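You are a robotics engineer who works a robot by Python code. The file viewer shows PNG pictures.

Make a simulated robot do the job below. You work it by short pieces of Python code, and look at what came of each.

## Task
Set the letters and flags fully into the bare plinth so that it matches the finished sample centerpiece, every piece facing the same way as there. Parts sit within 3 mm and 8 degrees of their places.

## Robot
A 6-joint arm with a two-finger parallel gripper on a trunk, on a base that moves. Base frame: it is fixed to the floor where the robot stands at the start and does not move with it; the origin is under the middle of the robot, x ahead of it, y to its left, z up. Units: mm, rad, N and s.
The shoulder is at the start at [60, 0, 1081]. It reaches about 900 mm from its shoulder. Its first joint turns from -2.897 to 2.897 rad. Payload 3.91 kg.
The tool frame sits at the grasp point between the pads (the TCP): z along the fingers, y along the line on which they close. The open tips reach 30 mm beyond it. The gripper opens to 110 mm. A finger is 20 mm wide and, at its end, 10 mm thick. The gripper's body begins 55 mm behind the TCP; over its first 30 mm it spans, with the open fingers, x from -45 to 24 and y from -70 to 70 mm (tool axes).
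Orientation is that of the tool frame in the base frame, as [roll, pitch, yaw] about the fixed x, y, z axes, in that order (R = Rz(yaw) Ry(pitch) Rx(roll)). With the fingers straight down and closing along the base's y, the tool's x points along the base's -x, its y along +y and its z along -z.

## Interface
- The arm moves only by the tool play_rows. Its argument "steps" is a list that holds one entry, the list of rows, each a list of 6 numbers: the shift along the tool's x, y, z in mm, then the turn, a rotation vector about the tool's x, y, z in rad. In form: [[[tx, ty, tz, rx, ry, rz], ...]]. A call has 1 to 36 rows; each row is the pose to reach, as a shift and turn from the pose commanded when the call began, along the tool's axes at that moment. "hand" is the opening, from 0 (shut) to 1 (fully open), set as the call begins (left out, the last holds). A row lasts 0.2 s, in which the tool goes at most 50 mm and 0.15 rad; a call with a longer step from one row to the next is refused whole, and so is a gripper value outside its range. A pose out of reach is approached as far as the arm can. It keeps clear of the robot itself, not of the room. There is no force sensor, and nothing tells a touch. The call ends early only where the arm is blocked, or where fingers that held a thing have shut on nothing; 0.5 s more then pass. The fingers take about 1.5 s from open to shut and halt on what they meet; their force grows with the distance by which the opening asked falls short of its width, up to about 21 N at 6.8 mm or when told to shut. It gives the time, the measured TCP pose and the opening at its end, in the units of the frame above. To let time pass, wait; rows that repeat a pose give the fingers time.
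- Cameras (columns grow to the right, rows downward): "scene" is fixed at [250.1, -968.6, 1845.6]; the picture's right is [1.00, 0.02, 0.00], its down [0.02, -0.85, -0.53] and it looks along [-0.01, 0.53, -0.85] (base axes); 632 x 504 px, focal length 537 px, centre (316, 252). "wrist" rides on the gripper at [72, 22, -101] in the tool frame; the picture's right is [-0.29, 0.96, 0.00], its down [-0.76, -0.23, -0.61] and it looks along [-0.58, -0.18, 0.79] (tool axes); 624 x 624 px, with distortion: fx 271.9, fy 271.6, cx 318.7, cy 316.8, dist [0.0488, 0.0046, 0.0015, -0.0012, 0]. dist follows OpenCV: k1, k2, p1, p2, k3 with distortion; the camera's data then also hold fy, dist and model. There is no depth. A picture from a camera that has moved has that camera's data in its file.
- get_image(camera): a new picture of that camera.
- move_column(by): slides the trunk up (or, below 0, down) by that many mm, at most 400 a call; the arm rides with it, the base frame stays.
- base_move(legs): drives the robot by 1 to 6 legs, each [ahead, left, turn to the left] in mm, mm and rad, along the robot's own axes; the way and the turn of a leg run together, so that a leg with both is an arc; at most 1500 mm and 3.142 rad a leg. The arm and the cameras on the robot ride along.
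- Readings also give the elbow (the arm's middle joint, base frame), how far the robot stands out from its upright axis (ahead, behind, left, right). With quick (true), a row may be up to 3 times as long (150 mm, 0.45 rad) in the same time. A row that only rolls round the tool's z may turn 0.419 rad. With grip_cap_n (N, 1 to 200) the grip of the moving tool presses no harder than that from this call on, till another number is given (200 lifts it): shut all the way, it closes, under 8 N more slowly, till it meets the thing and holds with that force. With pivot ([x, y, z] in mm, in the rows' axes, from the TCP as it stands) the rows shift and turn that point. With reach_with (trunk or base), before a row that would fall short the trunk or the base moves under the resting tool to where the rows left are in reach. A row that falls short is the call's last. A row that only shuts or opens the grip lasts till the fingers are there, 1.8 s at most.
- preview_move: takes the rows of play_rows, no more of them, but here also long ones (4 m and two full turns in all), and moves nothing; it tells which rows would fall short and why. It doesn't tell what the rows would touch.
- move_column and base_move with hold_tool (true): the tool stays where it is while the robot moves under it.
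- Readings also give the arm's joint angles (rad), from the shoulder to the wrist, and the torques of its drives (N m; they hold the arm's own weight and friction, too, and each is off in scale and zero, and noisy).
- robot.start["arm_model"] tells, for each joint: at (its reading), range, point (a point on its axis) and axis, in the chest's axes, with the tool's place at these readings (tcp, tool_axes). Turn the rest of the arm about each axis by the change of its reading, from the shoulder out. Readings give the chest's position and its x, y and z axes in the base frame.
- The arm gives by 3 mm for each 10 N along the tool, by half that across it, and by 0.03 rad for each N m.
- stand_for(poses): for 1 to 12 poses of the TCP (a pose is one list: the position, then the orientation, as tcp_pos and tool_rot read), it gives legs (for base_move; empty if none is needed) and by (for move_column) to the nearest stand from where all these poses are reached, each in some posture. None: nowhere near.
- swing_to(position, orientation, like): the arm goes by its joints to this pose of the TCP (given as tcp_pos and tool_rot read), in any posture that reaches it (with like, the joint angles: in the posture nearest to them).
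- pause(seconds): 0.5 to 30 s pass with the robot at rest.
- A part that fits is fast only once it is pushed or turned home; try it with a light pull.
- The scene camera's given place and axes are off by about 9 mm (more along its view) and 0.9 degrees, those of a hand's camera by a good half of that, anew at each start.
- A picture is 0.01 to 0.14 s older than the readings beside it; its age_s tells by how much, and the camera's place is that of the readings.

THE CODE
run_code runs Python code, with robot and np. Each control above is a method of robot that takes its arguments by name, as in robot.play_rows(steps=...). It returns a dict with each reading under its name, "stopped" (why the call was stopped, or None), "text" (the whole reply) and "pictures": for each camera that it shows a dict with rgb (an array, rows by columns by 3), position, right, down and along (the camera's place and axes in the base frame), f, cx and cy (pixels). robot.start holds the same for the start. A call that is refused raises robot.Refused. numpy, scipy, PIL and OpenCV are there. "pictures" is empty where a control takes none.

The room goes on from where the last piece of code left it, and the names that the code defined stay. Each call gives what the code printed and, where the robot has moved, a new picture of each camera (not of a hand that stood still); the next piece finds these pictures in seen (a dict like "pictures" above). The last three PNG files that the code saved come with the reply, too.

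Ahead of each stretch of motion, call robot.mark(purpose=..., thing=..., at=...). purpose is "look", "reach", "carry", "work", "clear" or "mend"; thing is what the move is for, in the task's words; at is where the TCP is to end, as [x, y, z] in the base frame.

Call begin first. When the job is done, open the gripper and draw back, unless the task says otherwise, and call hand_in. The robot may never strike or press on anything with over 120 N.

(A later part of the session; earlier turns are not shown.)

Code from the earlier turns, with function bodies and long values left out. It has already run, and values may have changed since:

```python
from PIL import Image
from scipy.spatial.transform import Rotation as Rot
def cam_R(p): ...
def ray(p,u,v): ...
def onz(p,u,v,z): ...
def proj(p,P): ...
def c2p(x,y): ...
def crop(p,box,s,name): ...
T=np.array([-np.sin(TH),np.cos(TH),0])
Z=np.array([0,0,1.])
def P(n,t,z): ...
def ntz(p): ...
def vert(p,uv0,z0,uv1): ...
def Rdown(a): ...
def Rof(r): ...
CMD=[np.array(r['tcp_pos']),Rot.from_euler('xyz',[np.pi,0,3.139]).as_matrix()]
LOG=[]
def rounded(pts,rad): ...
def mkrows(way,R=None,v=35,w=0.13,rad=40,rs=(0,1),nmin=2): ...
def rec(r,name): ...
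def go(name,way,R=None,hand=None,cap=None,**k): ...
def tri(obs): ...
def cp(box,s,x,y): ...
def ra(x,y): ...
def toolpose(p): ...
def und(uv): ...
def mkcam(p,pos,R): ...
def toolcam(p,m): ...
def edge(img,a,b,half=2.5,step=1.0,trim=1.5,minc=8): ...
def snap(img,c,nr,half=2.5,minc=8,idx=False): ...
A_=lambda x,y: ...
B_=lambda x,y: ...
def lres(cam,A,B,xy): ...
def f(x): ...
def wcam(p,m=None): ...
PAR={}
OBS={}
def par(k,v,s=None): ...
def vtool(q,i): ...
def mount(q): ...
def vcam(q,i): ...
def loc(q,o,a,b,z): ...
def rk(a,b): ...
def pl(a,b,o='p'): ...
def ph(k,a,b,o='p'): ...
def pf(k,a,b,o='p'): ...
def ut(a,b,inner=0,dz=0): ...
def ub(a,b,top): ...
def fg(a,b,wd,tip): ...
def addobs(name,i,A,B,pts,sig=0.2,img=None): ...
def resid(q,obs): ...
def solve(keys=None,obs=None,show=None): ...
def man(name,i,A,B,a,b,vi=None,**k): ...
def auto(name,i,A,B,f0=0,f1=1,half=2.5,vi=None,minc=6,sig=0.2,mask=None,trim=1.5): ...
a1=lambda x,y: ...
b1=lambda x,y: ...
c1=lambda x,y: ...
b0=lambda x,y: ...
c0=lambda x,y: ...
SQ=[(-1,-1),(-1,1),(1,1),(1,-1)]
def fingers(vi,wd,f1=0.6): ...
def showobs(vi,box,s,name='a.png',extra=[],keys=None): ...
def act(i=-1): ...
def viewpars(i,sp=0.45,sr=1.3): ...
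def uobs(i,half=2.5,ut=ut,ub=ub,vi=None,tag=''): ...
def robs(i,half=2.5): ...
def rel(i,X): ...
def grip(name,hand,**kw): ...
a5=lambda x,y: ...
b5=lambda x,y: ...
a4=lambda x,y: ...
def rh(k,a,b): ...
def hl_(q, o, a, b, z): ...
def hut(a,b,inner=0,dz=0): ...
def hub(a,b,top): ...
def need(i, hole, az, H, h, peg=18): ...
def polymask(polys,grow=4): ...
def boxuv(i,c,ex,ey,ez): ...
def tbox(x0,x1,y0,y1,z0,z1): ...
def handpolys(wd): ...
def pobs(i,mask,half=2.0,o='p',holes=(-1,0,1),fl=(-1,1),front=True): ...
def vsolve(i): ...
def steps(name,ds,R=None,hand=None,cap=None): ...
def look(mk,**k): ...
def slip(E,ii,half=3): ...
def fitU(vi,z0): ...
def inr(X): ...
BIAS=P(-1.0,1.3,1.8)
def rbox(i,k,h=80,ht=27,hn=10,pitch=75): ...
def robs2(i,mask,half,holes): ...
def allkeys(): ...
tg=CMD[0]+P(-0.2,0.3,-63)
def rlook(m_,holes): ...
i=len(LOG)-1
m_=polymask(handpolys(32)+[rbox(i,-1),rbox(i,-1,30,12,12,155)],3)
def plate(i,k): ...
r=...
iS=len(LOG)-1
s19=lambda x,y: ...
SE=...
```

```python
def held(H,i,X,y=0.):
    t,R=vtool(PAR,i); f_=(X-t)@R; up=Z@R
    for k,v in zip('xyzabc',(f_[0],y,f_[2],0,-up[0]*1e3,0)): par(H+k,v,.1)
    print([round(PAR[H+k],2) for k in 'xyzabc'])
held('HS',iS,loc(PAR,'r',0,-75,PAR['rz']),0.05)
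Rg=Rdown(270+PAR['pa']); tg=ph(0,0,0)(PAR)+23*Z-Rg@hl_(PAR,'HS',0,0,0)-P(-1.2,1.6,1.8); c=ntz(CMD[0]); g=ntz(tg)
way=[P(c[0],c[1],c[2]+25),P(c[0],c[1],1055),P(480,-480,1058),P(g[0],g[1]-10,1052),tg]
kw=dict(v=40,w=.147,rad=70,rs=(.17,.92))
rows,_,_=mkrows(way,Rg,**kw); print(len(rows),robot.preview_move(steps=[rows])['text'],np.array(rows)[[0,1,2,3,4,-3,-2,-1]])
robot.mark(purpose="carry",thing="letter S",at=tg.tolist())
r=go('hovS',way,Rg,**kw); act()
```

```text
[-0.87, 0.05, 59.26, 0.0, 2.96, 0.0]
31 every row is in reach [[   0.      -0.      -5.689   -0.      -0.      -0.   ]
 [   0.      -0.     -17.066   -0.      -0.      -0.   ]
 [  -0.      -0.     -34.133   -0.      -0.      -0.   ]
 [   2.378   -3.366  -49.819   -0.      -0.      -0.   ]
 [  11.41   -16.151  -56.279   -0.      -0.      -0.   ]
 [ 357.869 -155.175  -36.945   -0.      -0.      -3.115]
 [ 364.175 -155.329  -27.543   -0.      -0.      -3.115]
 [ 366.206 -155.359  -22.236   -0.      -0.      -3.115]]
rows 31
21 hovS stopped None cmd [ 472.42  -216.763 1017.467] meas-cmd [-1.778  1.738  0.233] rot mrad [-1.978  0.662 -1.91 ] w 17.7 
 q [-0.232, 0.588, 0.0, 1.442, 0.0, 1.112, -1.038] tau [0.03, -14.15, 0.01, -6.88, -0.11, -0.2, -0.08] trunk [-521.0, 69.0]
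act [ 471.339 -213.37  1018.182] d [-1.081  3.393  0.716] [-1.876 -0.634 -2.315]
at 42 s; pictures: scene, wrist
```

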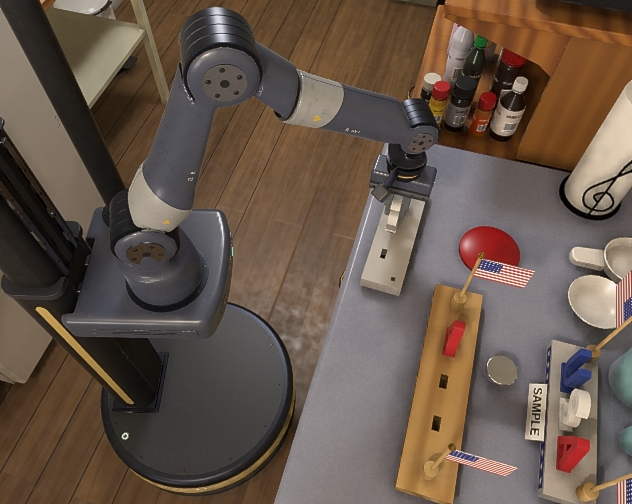

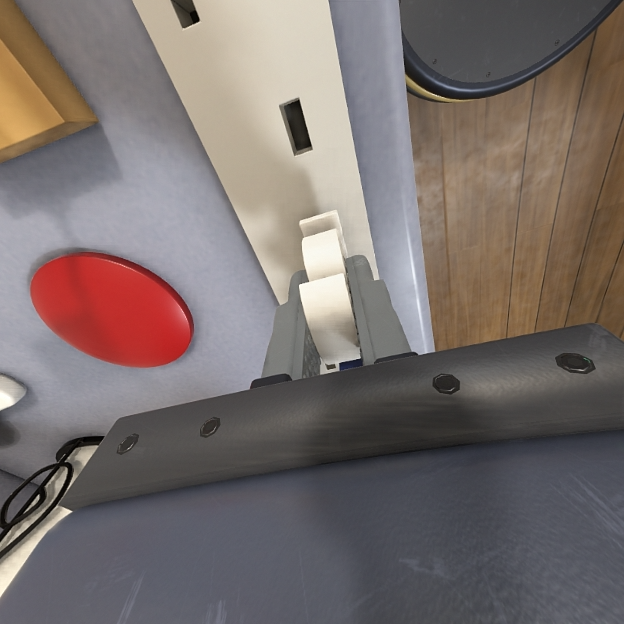

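```python
def vis(i,A,B):
    c=vcam(PAR,i); s=np.linspace(0,1,200); X=(A(PAR)+s[:,None]*(B(PAR)-A(PAR))-c['position'])@cam_R(c); ok=(X[:,2]>0)&(np.abs(X[:,:2]).max(1)<1.12*X[:,2])
    return s[ok][[0,-1]] if ok.sum()>5 else None
def pobs(i,mask,half=2.0,o='p',holes=(-1,0,1),fl=(-1,1),edges='fblr'):
    for k in [k for k in OBS if k[1]==i and k[0][0] in 'phg']: del OBS[k]
    kw=dict(mask=mask,half=half)
    L=[('p'+e,pl(*a,o),pl(*b,o)) for e,a,b in (('f',(-1,-1),(-1,1)),('b',(1,-1),(1,1)),('l',(-1,-1),(1,-1)),('r',(-1,1),(1,1))) if e in edges]
    for j in range(4):
        L+=[(f'h{k}_{j}',ph(k,*SQ[j],o),ph(k,*SQ[(j+1)%4],o)) for k in holes]+[(f'g{k}_{j}',pf(k,*SQ[j],o),pf(k,*SQ[(j+1)%4],o)) for k in fl]
    for nm,A,B in L:
        s=vis(i,A,B)
        if s is None: continue
        if nm in('pf','pb'): auto(nm,i,A,B,s[0],s[0]+(s[1]-s[0])*.25,**kw); auto(nm+'2',i,A,B,s[0]+(s[1]-s[0])*.25,s[1],**kw)
        else: auto(nm,i,A,B,*s,**kw)
i=21; viewpars(i); mS=polymask(handpolys(18)+[tbox(-29,27,-11,11,-20,60)],4)
KS=dict(holes=(-1,),fl=(-1,),edges='fbl')
look(mS,**KS); showobs(i,(130,0,430,390),4); slip(SE,[20,21],4)
need(i,ph(0,0,0)(PAR),270+PAR['pa'],'HS',0,14)
```

```text
few g-1_1 21
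cost 3.7 n 20 big []
v21x=0.29±0.12, v21y=-0.72±0.11, v21z=0.60±0.18, v21a=-0.88±1.19, v21b=-0.40±1.24, v21c=0.45±0.72
cost 7.0 n 22 big []
v21x=0.31±0.12, v21y=-0.74±0.11, v21z=0.77±0.17, v21a=-1.51±1.17, v21b=-0.19±1.24, v21c=-0.34±0.66
end [-1.2, -1.3]
right [-2.6, -2.8]
left [-2.1, -2.7]
top [-1.9, -2.2]
far [-1.4, -1.4]
tr [-2.5, -3.1]
peg tip - hole [0.306 0.046 8.446] foot - hole [ 0.299  0.134 22.446] move [ -0.27   -0.507 -22.451] turn mrad [6.293 0.467 2.455] act-cmd [-0.936  1.932  1.249] [-3.334 -0.571 -2.454]
at 42 s; pictures: a.png
```

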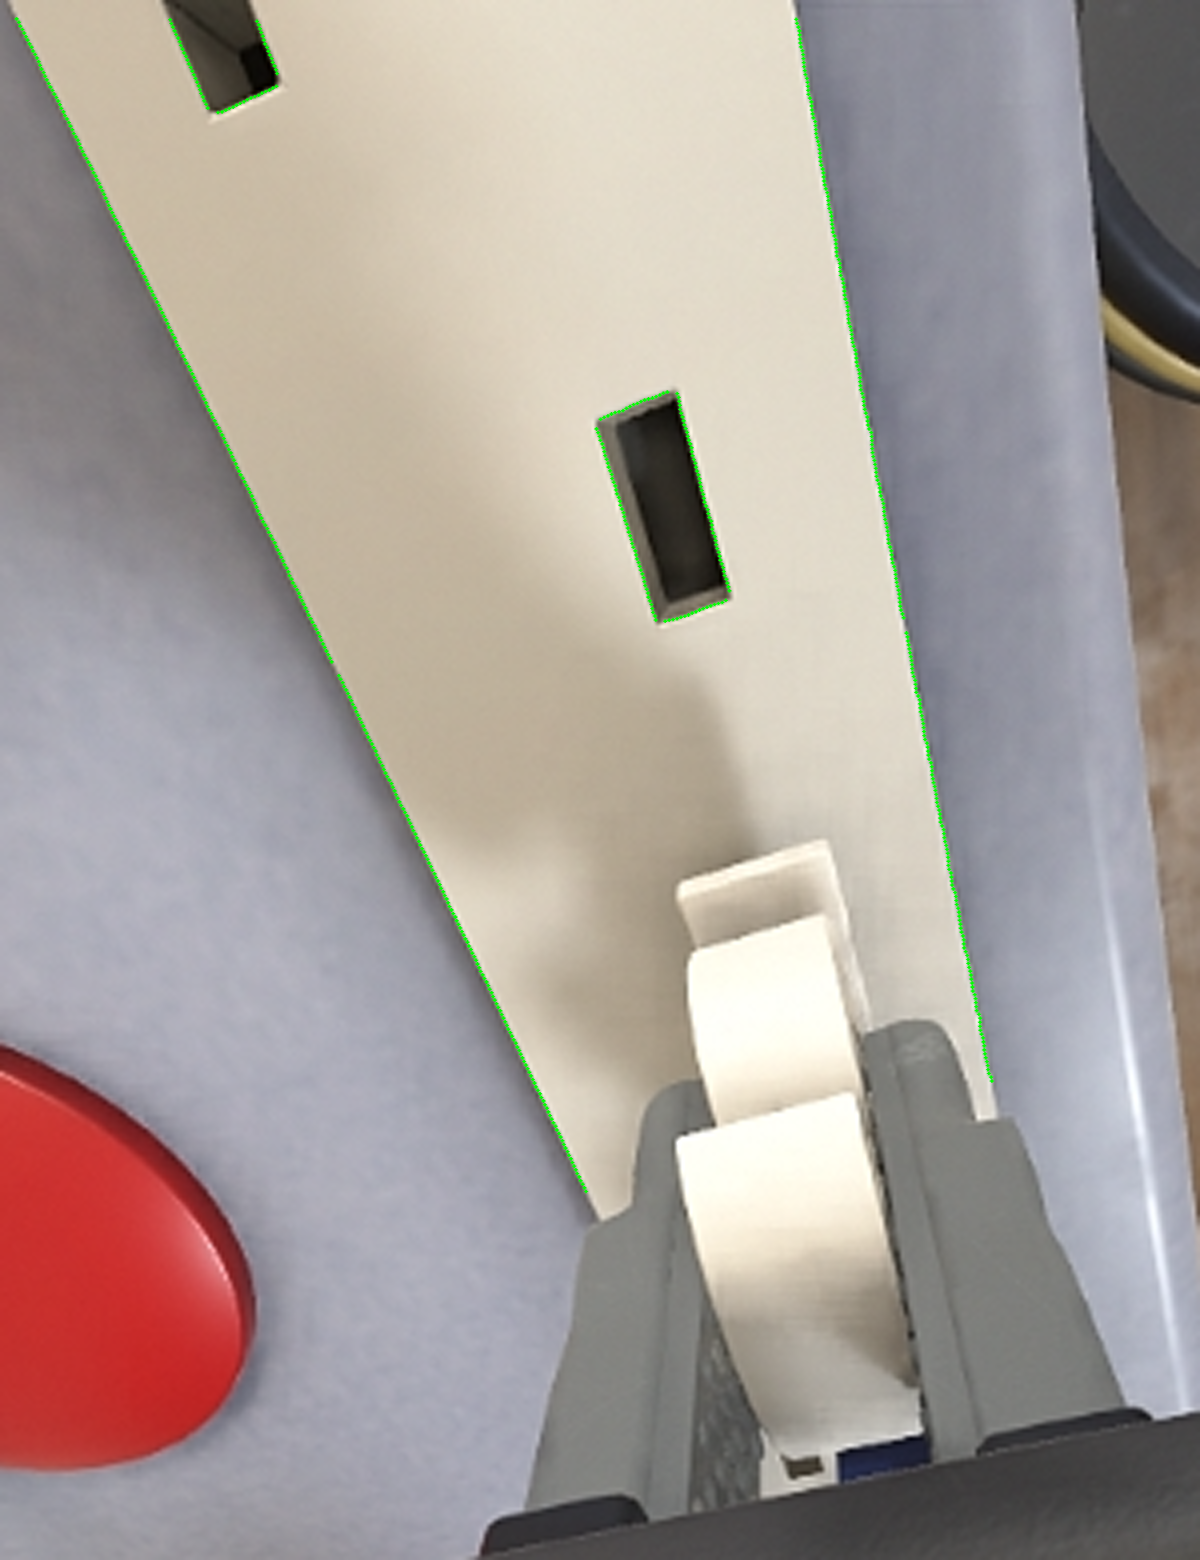

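```python
PAR['HSy']=0.2
robot.mark(purpose="carry",thing="letter S",at=(CMD[0]+P(0,0,-22.5)+BIAS).tolist())
r=steps('inS',[(0,0,-3),(0,0,-7),(0,0,-10),(0,0,-13.5)])
i=look(mS,**KS); tg,_=need(i,ph(0,0,0)(PAR),270+PAR['pa'],'HS',0,14); slip(SE,[21,i],4)
```

```text
22 inS stopped None cmd [ 472.42  -216.763 1003.967] meas-cmd [-2.542  1.116  2.433] rot mrad [ 2.943 -1.697 -1.912] w 17.7 
 q [-0.23, 0.604, 0.0, 1.463, 0.002, 1.072, -1.042] tau [-0.17, -13.28, -0.02, -6.49, -0.16, 0.24, 0.0] trunk [-521.0, 69.0]
few g-1_1 22
cost 5.6 n 20 big []
v22x=0.74±0.11, v22y=-0.88±0.09, v22z=-0.59±0.18, v22a=-0.44±1.20, v22b=-0.41±1.25, v22c=0.13±0.76
cost 9.5 n 22 big []
v22x=0.75±0.11, v22y=-0.91±0.09, v22z=-0.44±0.16, v22a=-1.02±1.17, v22b=-0.20±1.24, v22c=-0.63±0.66
peg tip - hole [-0.495 -0.539 -4.135] foot - hole [-0.531 -0.532  9.865] move [ 0.684  0.505 -9.866] turn mrad [0.467 2.555 1.711] act-cmd [-1.74   0.915  2.163] [ 2.492 -2.658 -1.707]
end [-1.3, -1.3]
right [-2.8, -2.8]
left [-2.7, -2.6]
top [-2.2, -2.3]
far [-1.4, -1.5]
tr [-3.1, -3.1]
at 43 s; pictures: scene, wrist
```

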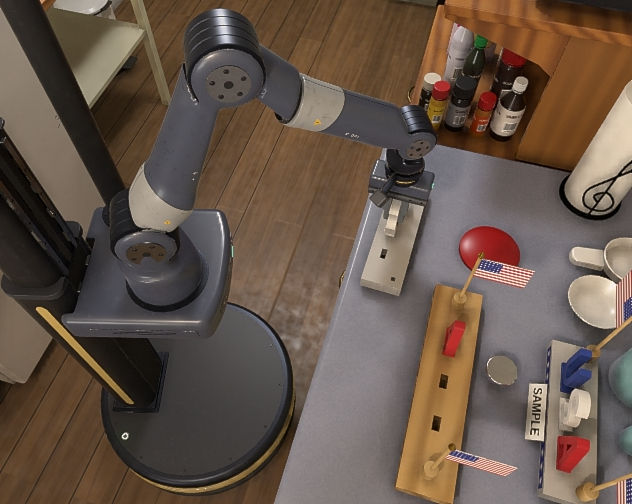

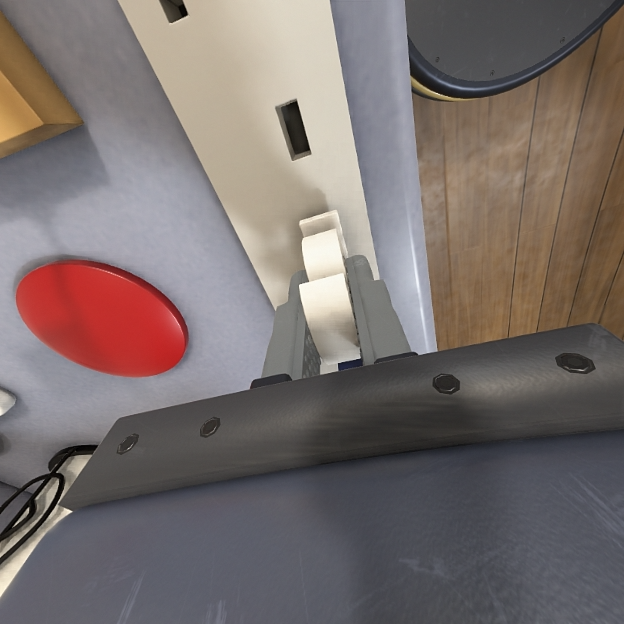

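```python
robot.mark(purpose="work",thing="letter S",at=(CMD[0]+P(.5,.5,-10)+BIAS).tolist())
r=steps('pressS',[(.5,.5,-2),(.5,.5,-6),(.5,.5,-10),(.5,.5,-13.5)])
i=look(mS,**KS); tg,_=need(i,ph(0,0,0)(PAR),270+PAR['pa'],'HS',0,14); slip(SE,[21,i],4)
```

```text
23 pressS stopped None cmd [ 472.92  -216.263  990.467] meas-cmd [-1.375  0.966  6.633] rot mrad [ 2.089  2.521 -1.907] w 17.7 
 q [-0.229, 0.625, 0.0, 1.466, 0.003, 1.052, -1.045] tau [0.12, -9.63, -0.1, -4.69, -0.37, -0.67, -0.06] trunk [-521.0, 69.0]
few g-1_1 23
cost 3.3 n 18 big []
v23x=-0.10±0.10, v23y=-0.68±0.08, v23z=-0.55±0.16, v23a=-0.02±1.19, v23b=-0.17±1.25, v23c=-0.03±0.75
cost 6.6 n 20 big []
v23x=-0.08±0.10, v23y=-0.71±0.08, v23z=-0.40±0.15, v23a=-0.79±1.16, v23b=0.17±1.24, v23c=-0.95±0.67
peg tip - hole [  0.216  -0.581 -13.899] foot - hole [ 0.254 -0.552  0.101] move [-0.412  0.429 -0.102] turn mrad [ 2.078 -2.697  2.156] act-cmd [-1.144  0.49   5.899] [ 0.881  2.593 -2.16 ]
end [-1.3, -1.2]
right [-2.8, -2.8]
left [-2.7, -2.6]
top [-2.2, -2.2]
far [-1.4, -1.5]
tr [-3.1, -3.0]
at 44 s; pictures: scene, wrist
```

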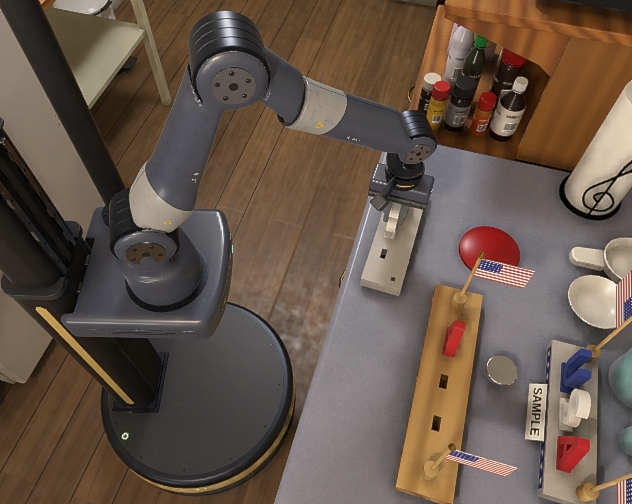

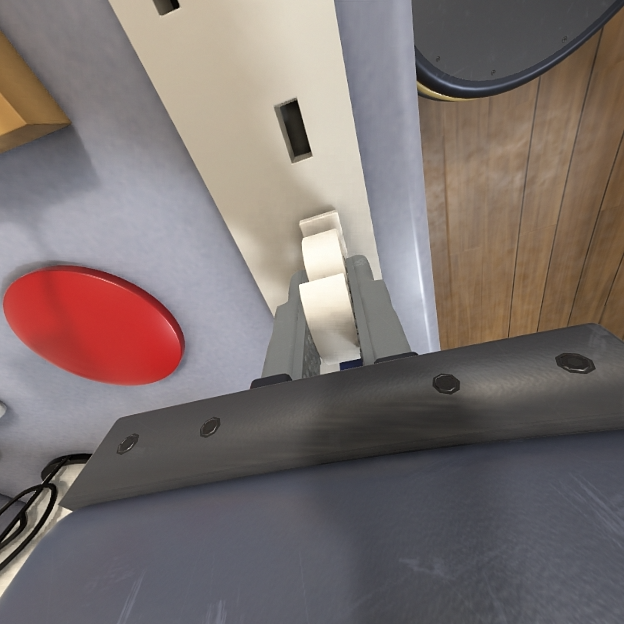

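```python
robot.mark(purpose="clear",thing="letter S",at=(CMD[0]+P(0,0,3)+BIAS).tolist())
r=steps('relS',[(0,0,1.5),(0,0,3),(0,0,4)],hand=34/110)
assert r['width']>28
Ac=loc(PAR,'r',0,75,PAR['rz']); tg=Ac+59*Z-P(-0.3,1.3,1.5); c=ntz(CMD[0]); g=ntz(tg)
way=[P(c[0],c[1],1020),P(c[0],c[1],1085),P(480,-445,1085),P(g[0],g[1],1085),P(g[0],g[1],1035),tg]
robot.mark(purpose="reach",thing="letter A",at=(Ac+59*Z).tolist())
r=go('atA',way,Rdown(270+PAR['ra']),v=33,rad=70)
i=len(LOG)-1; viewpars(i); m_=polymask(handpolys(34)+[rbox(i,1),rbox(i,1,30,12,12,155)],3); rlook(m_,[0]); print(rel(i,Ac))
showobs(i,(250,170,410,390),6,extra=plate(i,1))
```

```text
24 relS stopped None cmd [ 472.92  -216.263  994.467] meas-cmd [-0.831  1.632  1.433] rot mrad [2.049 1.529 5.092] w 33.4 
 q [-0.229, 0.623, 0.0, 1.468, 0.003, 1.051, -1.052] tau [-0.46, -14.09, -0.02, -6.17, -0.12, -0.11, -0.01] trunk [-521.0, 69.0]
rows 18
25 atA stopped None cmd [ 626.171 -434.415  994.3  ] meas-cmd [-0.534  1.713  1.8  ] rot mrad [ 1.998 -0.598  1.943] w 33.4 
 q [0.258, 0.857, 0.0, 1.052, 0.003, 1.229, -1.567] tau [-0.61, -18.21, -0.04, -7.09, -0.1, -0.2, 0.01] trunk [-521.0, 69.0]
few rh0_3 25
cost 4.7 n 14 big []
v25x=0.16±0.10, v25y=-1.00±0.09, v25z=-0.37±0.15, v25a=-0.71±1.18, v25b=-0.53±1.24, v25c=-0.57±0.69
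cost 4.8 n 16 big []
v25x=0.16±0.10, v25y=-1.02±0.08, v25z=-0.36±0.14, v25a=-0.70±1.17, v25b=-0.51±1.24, v25c=-0.55±0.69
[-0.05  -0.075 59.154]
at 49 s; pictures: scene, wrist, a.png
```

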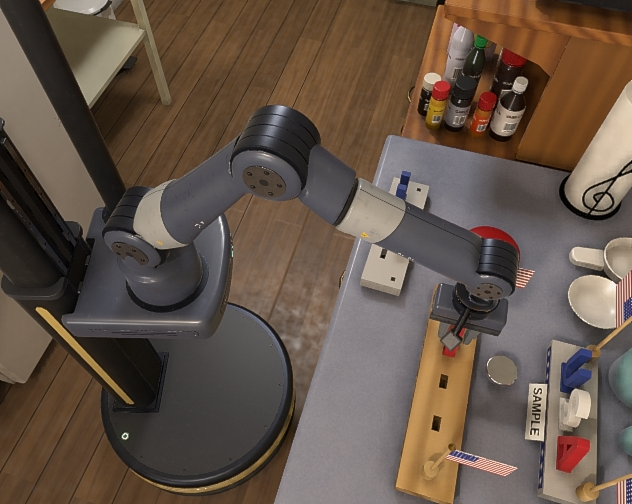

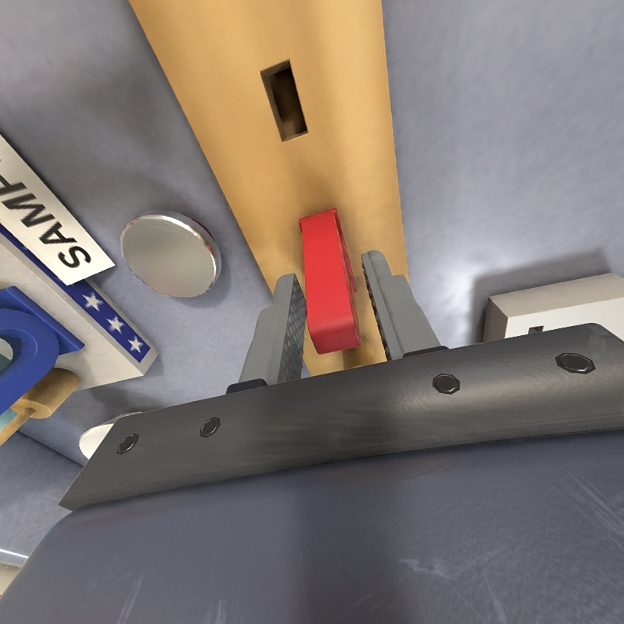

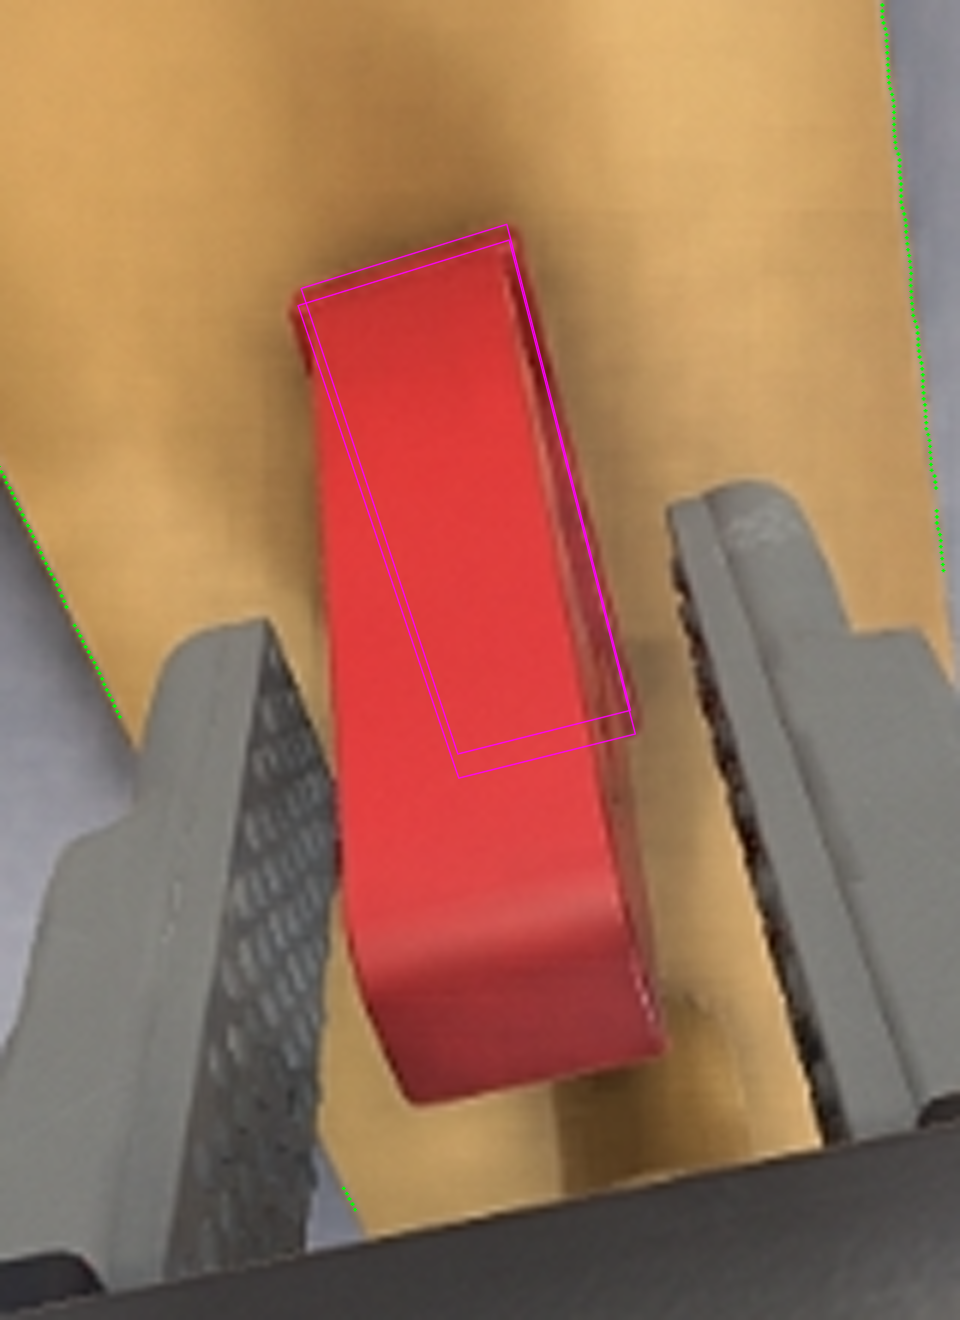

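```python
held('HA',25,Ac,0.1)
r=grip('gA',0); assert 15<r['width']<19.5
AE=dict(end=(s19(305,288),s19(505,226)),right=(s19(525,250),s19(565,420)),left=(s19(312,400),s19(324,580)),far=(s19(425,1107),s19(660,1053)))
Rg=Rdown(270+PAR['pa']); tg=ph(-1,0,0)(PAR)+20*Z-Rg@hl_(PAR,'HA',0,0,0)-P(-1.2,1.3,1.6); c=ntz(CMD[0]); g=ntz(tg)
way=[P(c[0],c[1],c[2]+25),P(c[0],c[1],1048),P(472,-432,1048),P(g[0],g[1]-3,1045),tg]
robot.mark(purpose="carry",thing="letter A",at=(tg+BIAS).tolist())
r=go('hovA',way,Rg,v=32,rad=70)
KA=dict(holes=(),fl=(-1,),edges='fbl')
i=look(mS,**KA); showobs(i,(130,0,430,390),4); slip(AE,[25,26,27],4)
need(i,ph(-1,0,0)(PAR),270+PAR['pa'],'HA',0,14)
```

```text
[-0.05, 0.1, 59.15, 0.0, 2.02, 0.0]
26 gA stopped None cmd [ 626.171 -434.415  994.3  ] meas-cmd [-0.561  1.809  2.2  ] rot mrad [1.005 1.59  1.945] w 17.5 
 q [0.258, 0.857, 0.0, 1.051, 0.003, 1.23, -1.566] tau [-0.66, -17.77, 0.04, -7.5, -0.09, -0.14, -0.04] trunk [-521.0, 69.0]
rows 13
27 hovA stopped None cmd [ 470.257 -281.52  1014.557] meas-cmd [-0.16   1.374  1.143] rot mrad [3.108 3.5   7.096] w 17.5 
 q [-0.101, 0.529, 0.0, 1.55, 0.005, 1.065, -1.182] tau [-0.41, -13.29, 0.0, -6.96, 0.01, -0.12, -0.07] trunk [-521.0, 69.0]
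cost 5.4 n 18 big []
v27x=0.58±0.12, v27y=-0.27±0.11, v27z=-0.31±0.19, v27a=-0.04±1.24, v27b=-0.52±1.25, v27c=-0.42±0.87
cost 5.9 n 18 big []
v27x=0.58±0.12, v27y=-0.27±0.11, v27z=-0.31±0.19, v27a=-0.04±1.24, v27b=-0.52±1.25, v27c=-0.47±0.88
end [-0.0, -0.15, -0.2]
right [3.8, 0.0, -0.1]
left [-0.4, -0.7, -0.5]
far [0.1, -0.65, -0.8]
peg tip - hole [1.062 0.439 5.172] foot - hole [ 1.103  0.42  19.172] move [ -1.275  -0.34  -19.171] turn mrad [-1.368 -2.884 -7.566] act-cmd [0.071 1.521 0.771] [3.383 2.823 7.563]
at 53 s; pictures: scene, wrist, a.png
```

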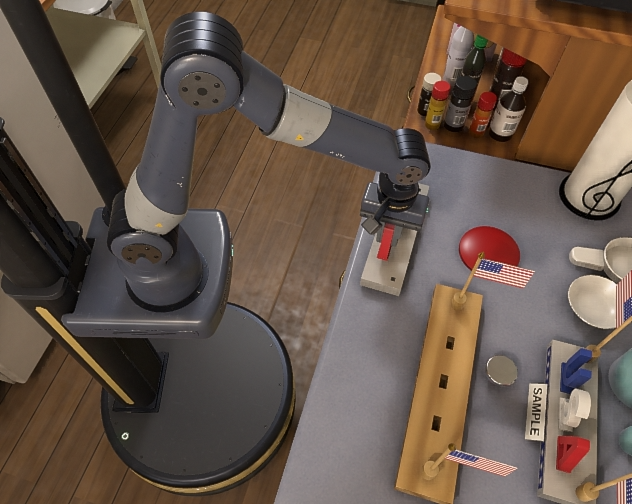

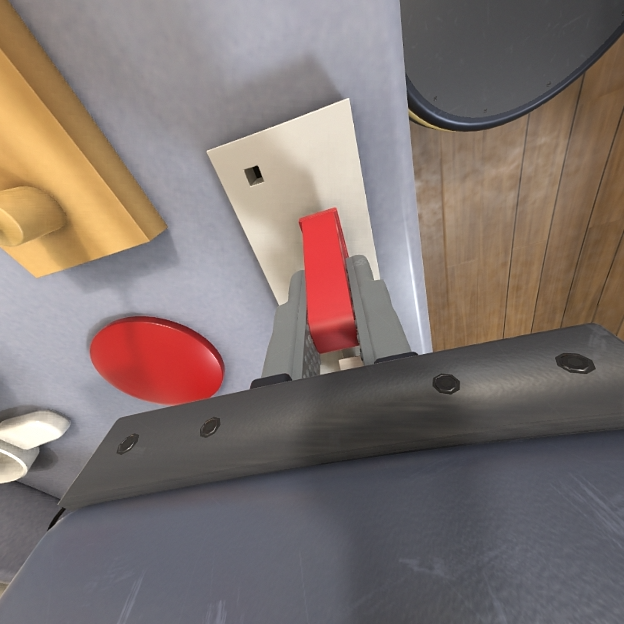

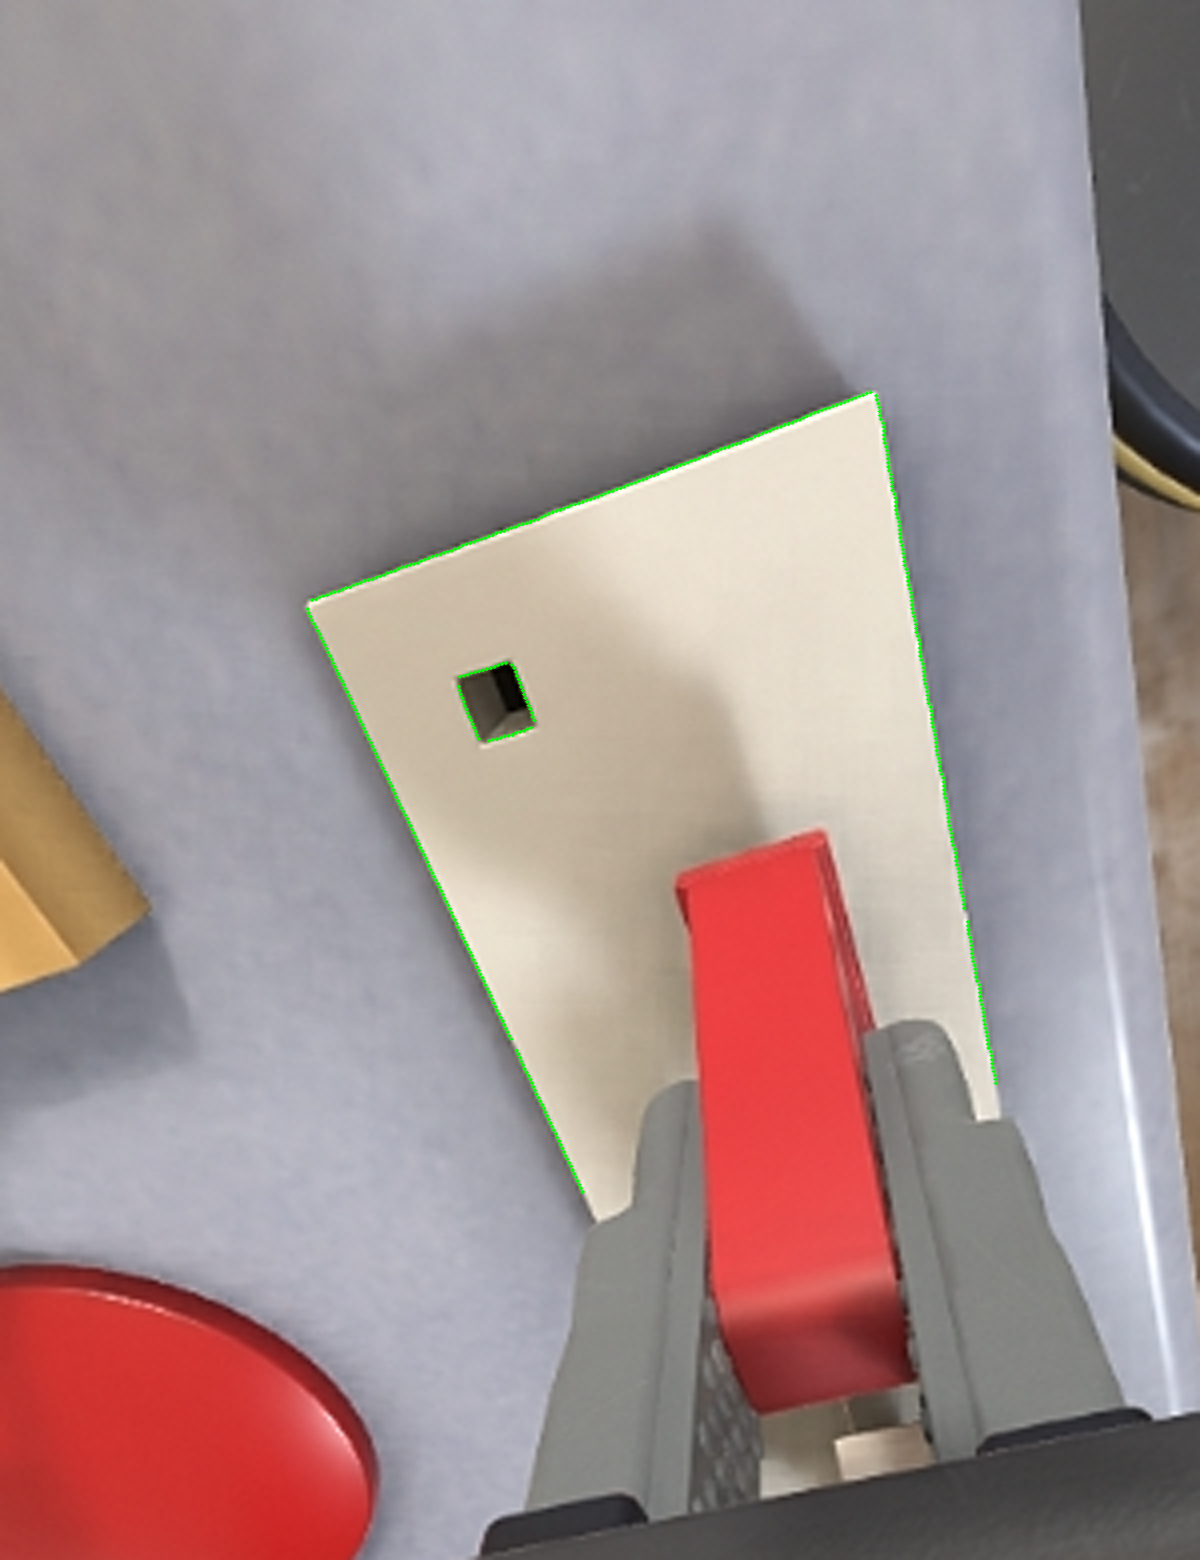

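```python
robot.mark(purpose="carry",thing="letter A",at=(CMD[0]+P(-.6,-.1,-19)+BIAS).tolist())
r=steps('inA',[(-.6,-.1,-2),(-.6,-.1,-5),(-.6,-.1,-8),(-.6,-.1,-11)])
i=look(mS,**KA); tg,_=need(i,ph(-1,0,0)(PAR),270+PAR['pa'],'HA',0,14); slip(AE,[27,i],3)
```

```text
28 inA stopped None cmd [ 469.657 -281.62  1003.557] meas-cmd [-1.025  1.905  1.943] rot mrad [ 8.978 -0.866  7.088] w 17.5 
 q [-0.099, 0.539, 0.0, 1.567, 0.009, 1.033, -1.185] tau [0.0, -12.08, 0.05, -6.0, -0.35, -0.05, -0.01] trunk [-521.0, 69.0]
cost 9.4 n 18 big []
v28x=0.59±0.11, v28y=-0.71±0.10, v28z=0.43±0.17, v28a=-0.55±1.24, v28b=-0.52±1.26, v28c=-0.37±0.88
cost 9.5 n 18 big []
v28x=0.59±0.11, v28y=-0.73±0.10, v28z=0.41±0.17, v28a=-0.55±1.24, v28b=-0.52±1.26, v28c=-0.43±0.88
peg tip - hole [-0.308  0.005 -4.537] foot - hole [-0.315 -0.066  9.463] move [ 0.341  0.367 -9.462] turn mrad [-5.102  0.479 -7.567] act-cmd [-0.945  0.913  2.061] [ 7.117 -0.54   7.567]
end [-0.2, -0.2]
right [-0.1, -0.1]
left [-0.5, -0.5]
far [-0.8, -0.65]
at 54 s; pictures: scene, wrist
```

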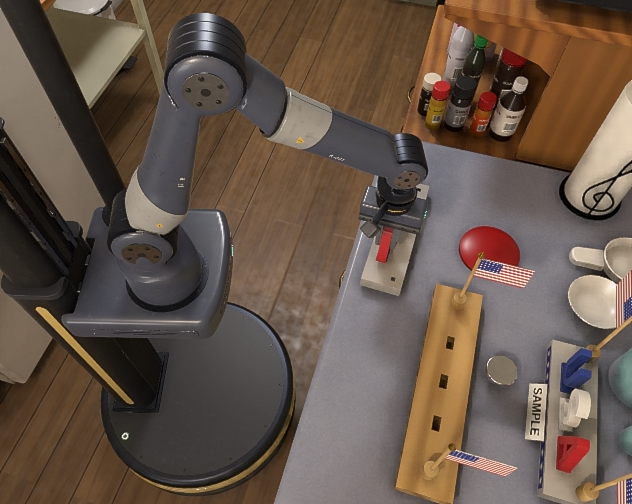

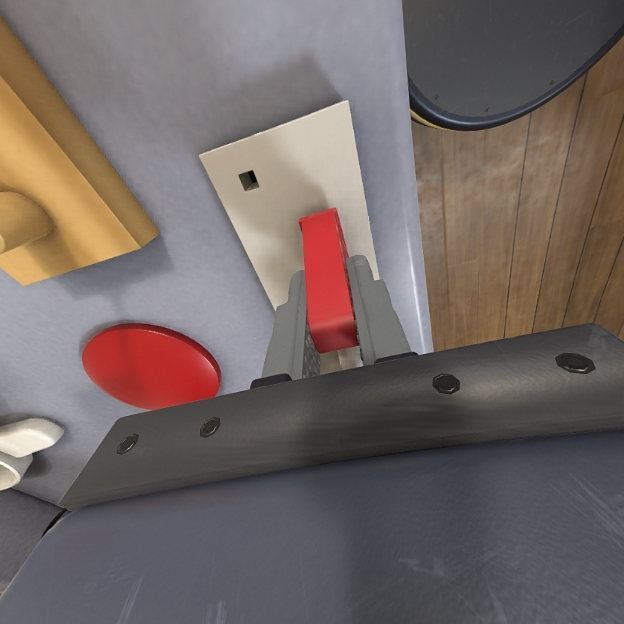

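```python
robot.mark(purpose="work",thing="letter A",at=(CMD[0]+P(.3,.3,-9.5)+BIAS).tolist())
r=steps('pressA',[(.3,.3,-2),(.3,.3,-6),(.3,.3,-10),(.3,.3,-13.2)])
i=look(mS,**KA); tg,_=need(i,ph(-1,0,0)(PAR),270+PAR['pa'],'HA',0,14); slip(AE,[27,i],3)
# flag geometry from the first pictures
c0_=vcam(PAR,0); F2=loc(PAR,'r',0,-155,PAR['rz'])
def axis_hit(c,uv,B):
    o,d=ray(c,*uv); s=((B-o)[:2]@d[:2])/(d[:2]@d[:2]); X=o+s*d; return round(X[2]-B[2],1),round(float(np.cross(d,X-B)[2]/np.linalg.norm(d[:2])),2)
for nm,uv in dict(tip=B_(82,498),finL=B_(100,392),finR=B_(190,445),finb=B_(190,378),poleL=B_(165,362),poleR=B_(210,395),pL2=B_(490,0),pR2=B_(537,5),colL=c0(490,365),colR=c0(600,447)).items(): print(nm,axis_hit(c0_,uv,F2))
for uv in (B_(210,402),B_(432,133),B_(318,655)):
    o,d=ray(c0_,*uv); print(ntz(o+d*((F2-o)@T)/(d@T)-F2))
crop(LOG[1]['w'],(0,320,170,530),6,'a.png'); crop(LOG[0]['w'],(112,320,160,365),22,'b.png')
```

```text
29 pressA stopped None cmd [ 469.957 -281.32   990.357] meas-cmd [-2.079  1.711  4.943] rot mrad [2.017 0.531 7.091] w 17.5 
 q [-0.101, 0.559, 0.0, 1.574, 0.005, 1.009, -1.182] tau [0.13, -7.53, -0.03, -3.9, -0.25, -0.7, -0.06] trunk [-521.0, 69.0]
cost 8.2 n 18 big []
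v29x=0.90±0.10, v29y=-0.55±0.09, v29z=0.37±0.16, v29a=-0.35±1.25, v29b=-0.61±1.26, v29c=-0.22±0.87
cost 8.8 n 18 big []
v29x=0.90±0.10, v29y=-0.56±0.09, v29z=0.37±0.16, v29a=-0.41±1.24, v29b=-0.63±1.26, v29c=-0.07±0.86
peg tip - hole [ -0.296   0.147 -14.033] foot - hole [-0.288  0.131 -0.033] move [ 0.255 -0.064  0.033] turn mrad [-1.15  -0.538 -7.202] act-cmd [-1.159  1.044  5.767] [3.165 0.476 7.201]
end [-0.2, -0.2]
right [-0.1, -0.1]
left [-0.5, -0.6]
far [-0.8, -0.85]
tip (np.float64(186.9), -0.05)
finL (np.float64(175.0), -5.16)
finR (np.float64(175.7), 4.39)
finb (np.float64(168.1), 0.3)
poleL (np.float64(167.8), -2.51)
poleR (np.float64(168.9), 2.82)
pL2 (np.float64(86.0), -1.56)
pR2 (np.float64(81.0), 3.5)
colL (np.float64(31.3), -11.61)
colR (np.float64(31.5), 11.99)
[  4.902   0.    166.648]
[  5.065   0.    111.518]
[ 45.226   0.    167.374]
at 55 s; pictures: scene, wrist, a.png, b.png
```

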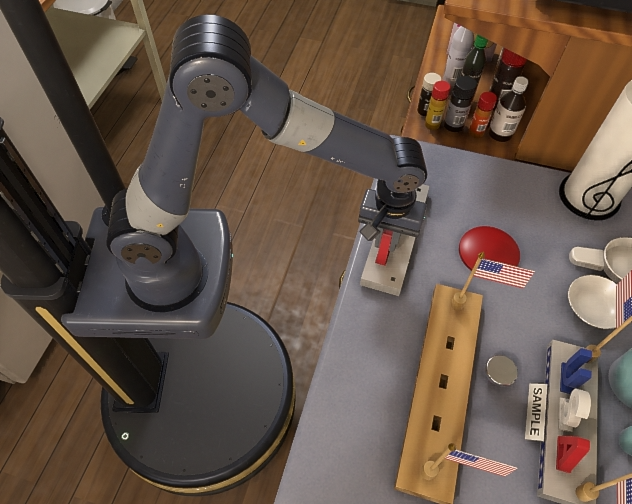

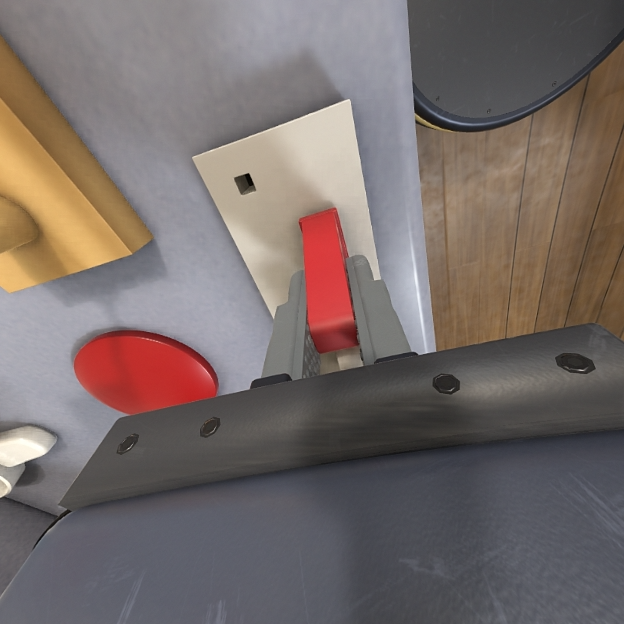

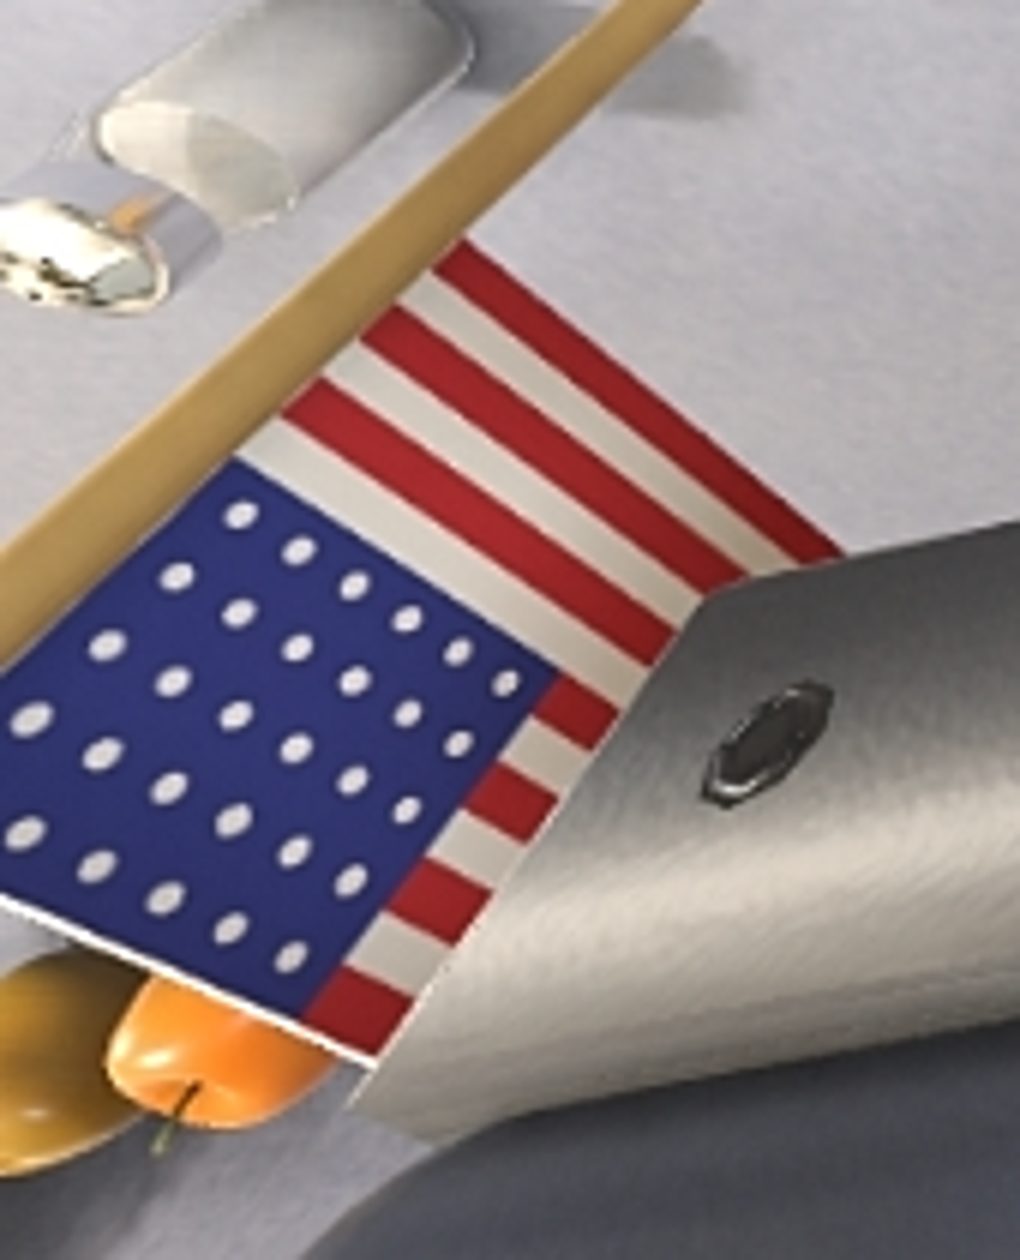

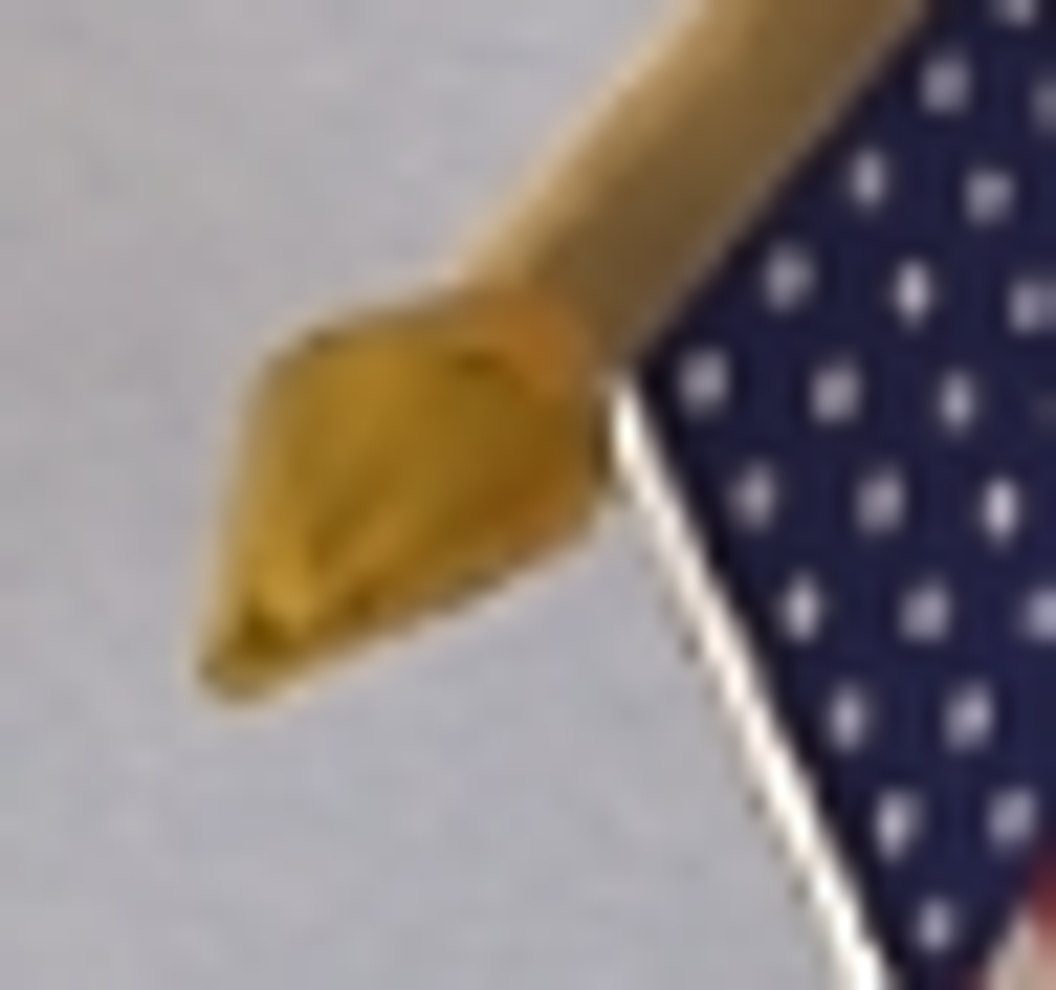

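```python
robot.mark(purpose="clear",thing="letter A",at=(CMD[0]+P(0,0,4)+BIAS).tolist())
r=steps('relA',[(0,0,1.5),(0,0,3),(0,0,4)],hand=29/110)
assert r['width']>25
TILT=30
def Rlean(az,th=TILT): return Rdown(az)@Rot.from_euler('y',-th,degrees=True).as_matrix()
Rg=Rlean(180+PAR['ra']); print('tool z',ntz(Rg[:,2]),'tool x',ntz(Rg[:,0]))
assert ntz(Rg[:,2])[0]>0.4
F1=loc(PAR,'r',0,155,PAR['rz']); tg=F1+136*Z-P(-0.8,1.3,1.2); c=ntz(CMD[0]); g=ntz(tg)
way=[P(c[0],c[1],1040),P(c[0],c[1],1120),P(g[0]-85,g[1],1120),tg]
kw=dict(v=32,w=.145,rad=60,rs=(.2,.82))
rows,_,_=mkrows(way,Rg,**kw); pv=robot.preview_move(steps=[rows])['text']; print(len(rows),pv)
assert 'every row' in pv
robot.mark(purpose="reach",thing="left flag",at=(F1+136*Z).tolist())
r=go('atF1',way,Rg,**kw); act()
```

```text
30 relA stopped None cmd [ 469.957 -281.32   994.357] meas-cmd [-2.588  1.677  0.743] rot mrad [1.018 0.562 7.091] w 28.7 
 q [-0.103, 0.555, 0.0, 1.578, 0.003, 1.009, -1.18] tau [-0.76, -13.0, 0.05, -6.2, -0.06, -0.12, 0.0] trunk [-521.0, 69.0]
tool z [ 0.5   -0.002 -0.866] tool x [-0.866  0.003 -0.5  ]
20 every row is in reach
rows 20
31 atF1 stopped None cmd [ 626.98  -354.416 1071.6  ] meas-cmd [-1.263  4.946  1.4  ] rot mrad [-3.11   0.61  -1.241] w 28.7 
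 q [0.08, 0.56, 0.0, 1.393, -0.15, 0.677, 0.279] tau [-0.16, -14.67, 0.02, -7.67, -0.13, -0.73, -0.04] trunk [-521.0, 69.0]
act [ 625.67  -351.898 1073.615] d [-1.31   2.518  2.015] [-3.106  0.348  2.809]
at 60 s; pictures: scene, wrist
```

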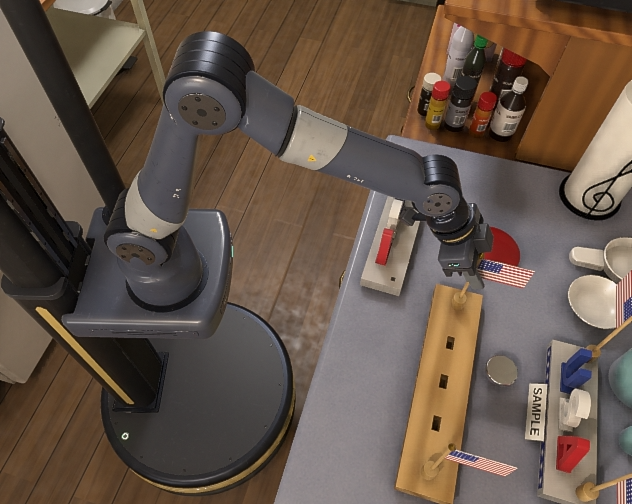

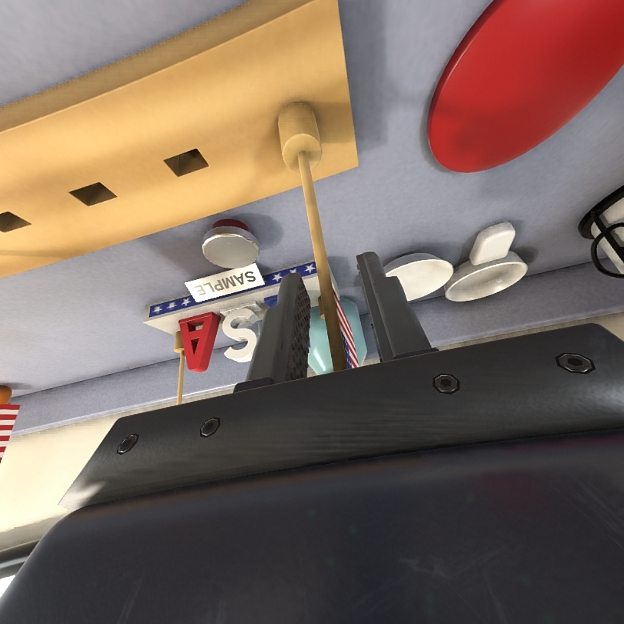

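```python
i=31; viewpars(i); m_=polymask(handpolys(29)+[rbox(i,1,30,12,12,155),rbox(i,1,170,3,3,155)],3); rlook(m_,[-1,0,1])
solve(allkeys(),show=['m','r','p','v31','f','h'])
F1=loc(PAR,'r',0,155,PAR['rz']); t_,R_=vtool(PAR,i); print('tcp-foot',ntz(t_-F1))
def circ(c,ctr,ax,r_):
    u=np.cross(ax,[0.1,1,0]); u/=np.linalg.norm(u); v=np.cross(ax,u); a=np.linspace(0,2*np.pi,60); return proj(c,ctr+r_*(np.cos(a)[:,None]*u+np.sin(a)[:,None]*v))
c=vcam(PAR,i)
showobs(i,(255,85,395,380),5,extra=[circ(c,F1,Z,12),circ(c,F1+30*Z,Z,12),proj(c,[F1+h*Z for h in np.linspace(30,170,20)]),proj(c,[loc(PAR,'r',a,155,PAR['rz']+h) for a,h in((3,112),(90,112),(90,167))])])
Image.fromarray(LOG[i]['w']['rgb']).crop((130,250,340,420)).resize((1470,1190),Image.BICUBIC).rotate(180).save('b.png')
```

```text
cost 7.0 n 30 big []
v31x=-0.69±0.15, v31y=-0.43±0.12, v31z=-0.08±0.16, v31a=0.23±0.86, v31b=0.80±1.06, v31c=-1.64±0.57
cost 7.4 n 32 big []
v31x=-0.68±0.15, v31y=-0.43±0.12, v31z=-0.07±0.16, v31a=0.20±0.86, v31b=0.89±1.06, v31c=-1.69±0.55
cost 76.9 n 498 big [(('u6', 2), [3.0, 2.9])]
mx=-2.20±0.18, my=-7.66±0.12, mz=2.29±0.60, ma=-1.89±0.56, mb=10.33±0.81, mc=-1.05±0.84, rn=625.11±0.17, rt=-508.07±0.19, ra=-0.20±0.05, rz=937.70±0.67, rL=380.06±0.62, rW=89.73±0.16, pn=482.50±0.17, pt=-214.61±0.17, pa=-1.96±0.05, pz=937.96±0.65, pL=269.81±0.29, pW=79.71±0.10, hn=-11.92±0.03, hp=65.99±0.09, hl=22.92±0.04, hw=10.95±0.04, fn=20.04±0.04, ft=116.92±0.13, fs=8.77±0.04, fx=9.85±0.27, fz=29.71±0.58, fy=0.73±0.11, fx2=9.83±0.09, rhn=-0.04±0.03, rht=-0.11±0.14, rhl=25.17±0.05, rp=75.08±0.14, rf=155.00±0.40, v31x=-0.34±0.31, v31y=-0.33±0.28, v31z=0.14±0.24, v31a=-0.23±1.00, v31b=0.03±1.15, v31c=-1.11±0.73
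tcp-foot [ -0.188   1.988 135.75 ]
at 60 s; pictures: a.png, b.png
```

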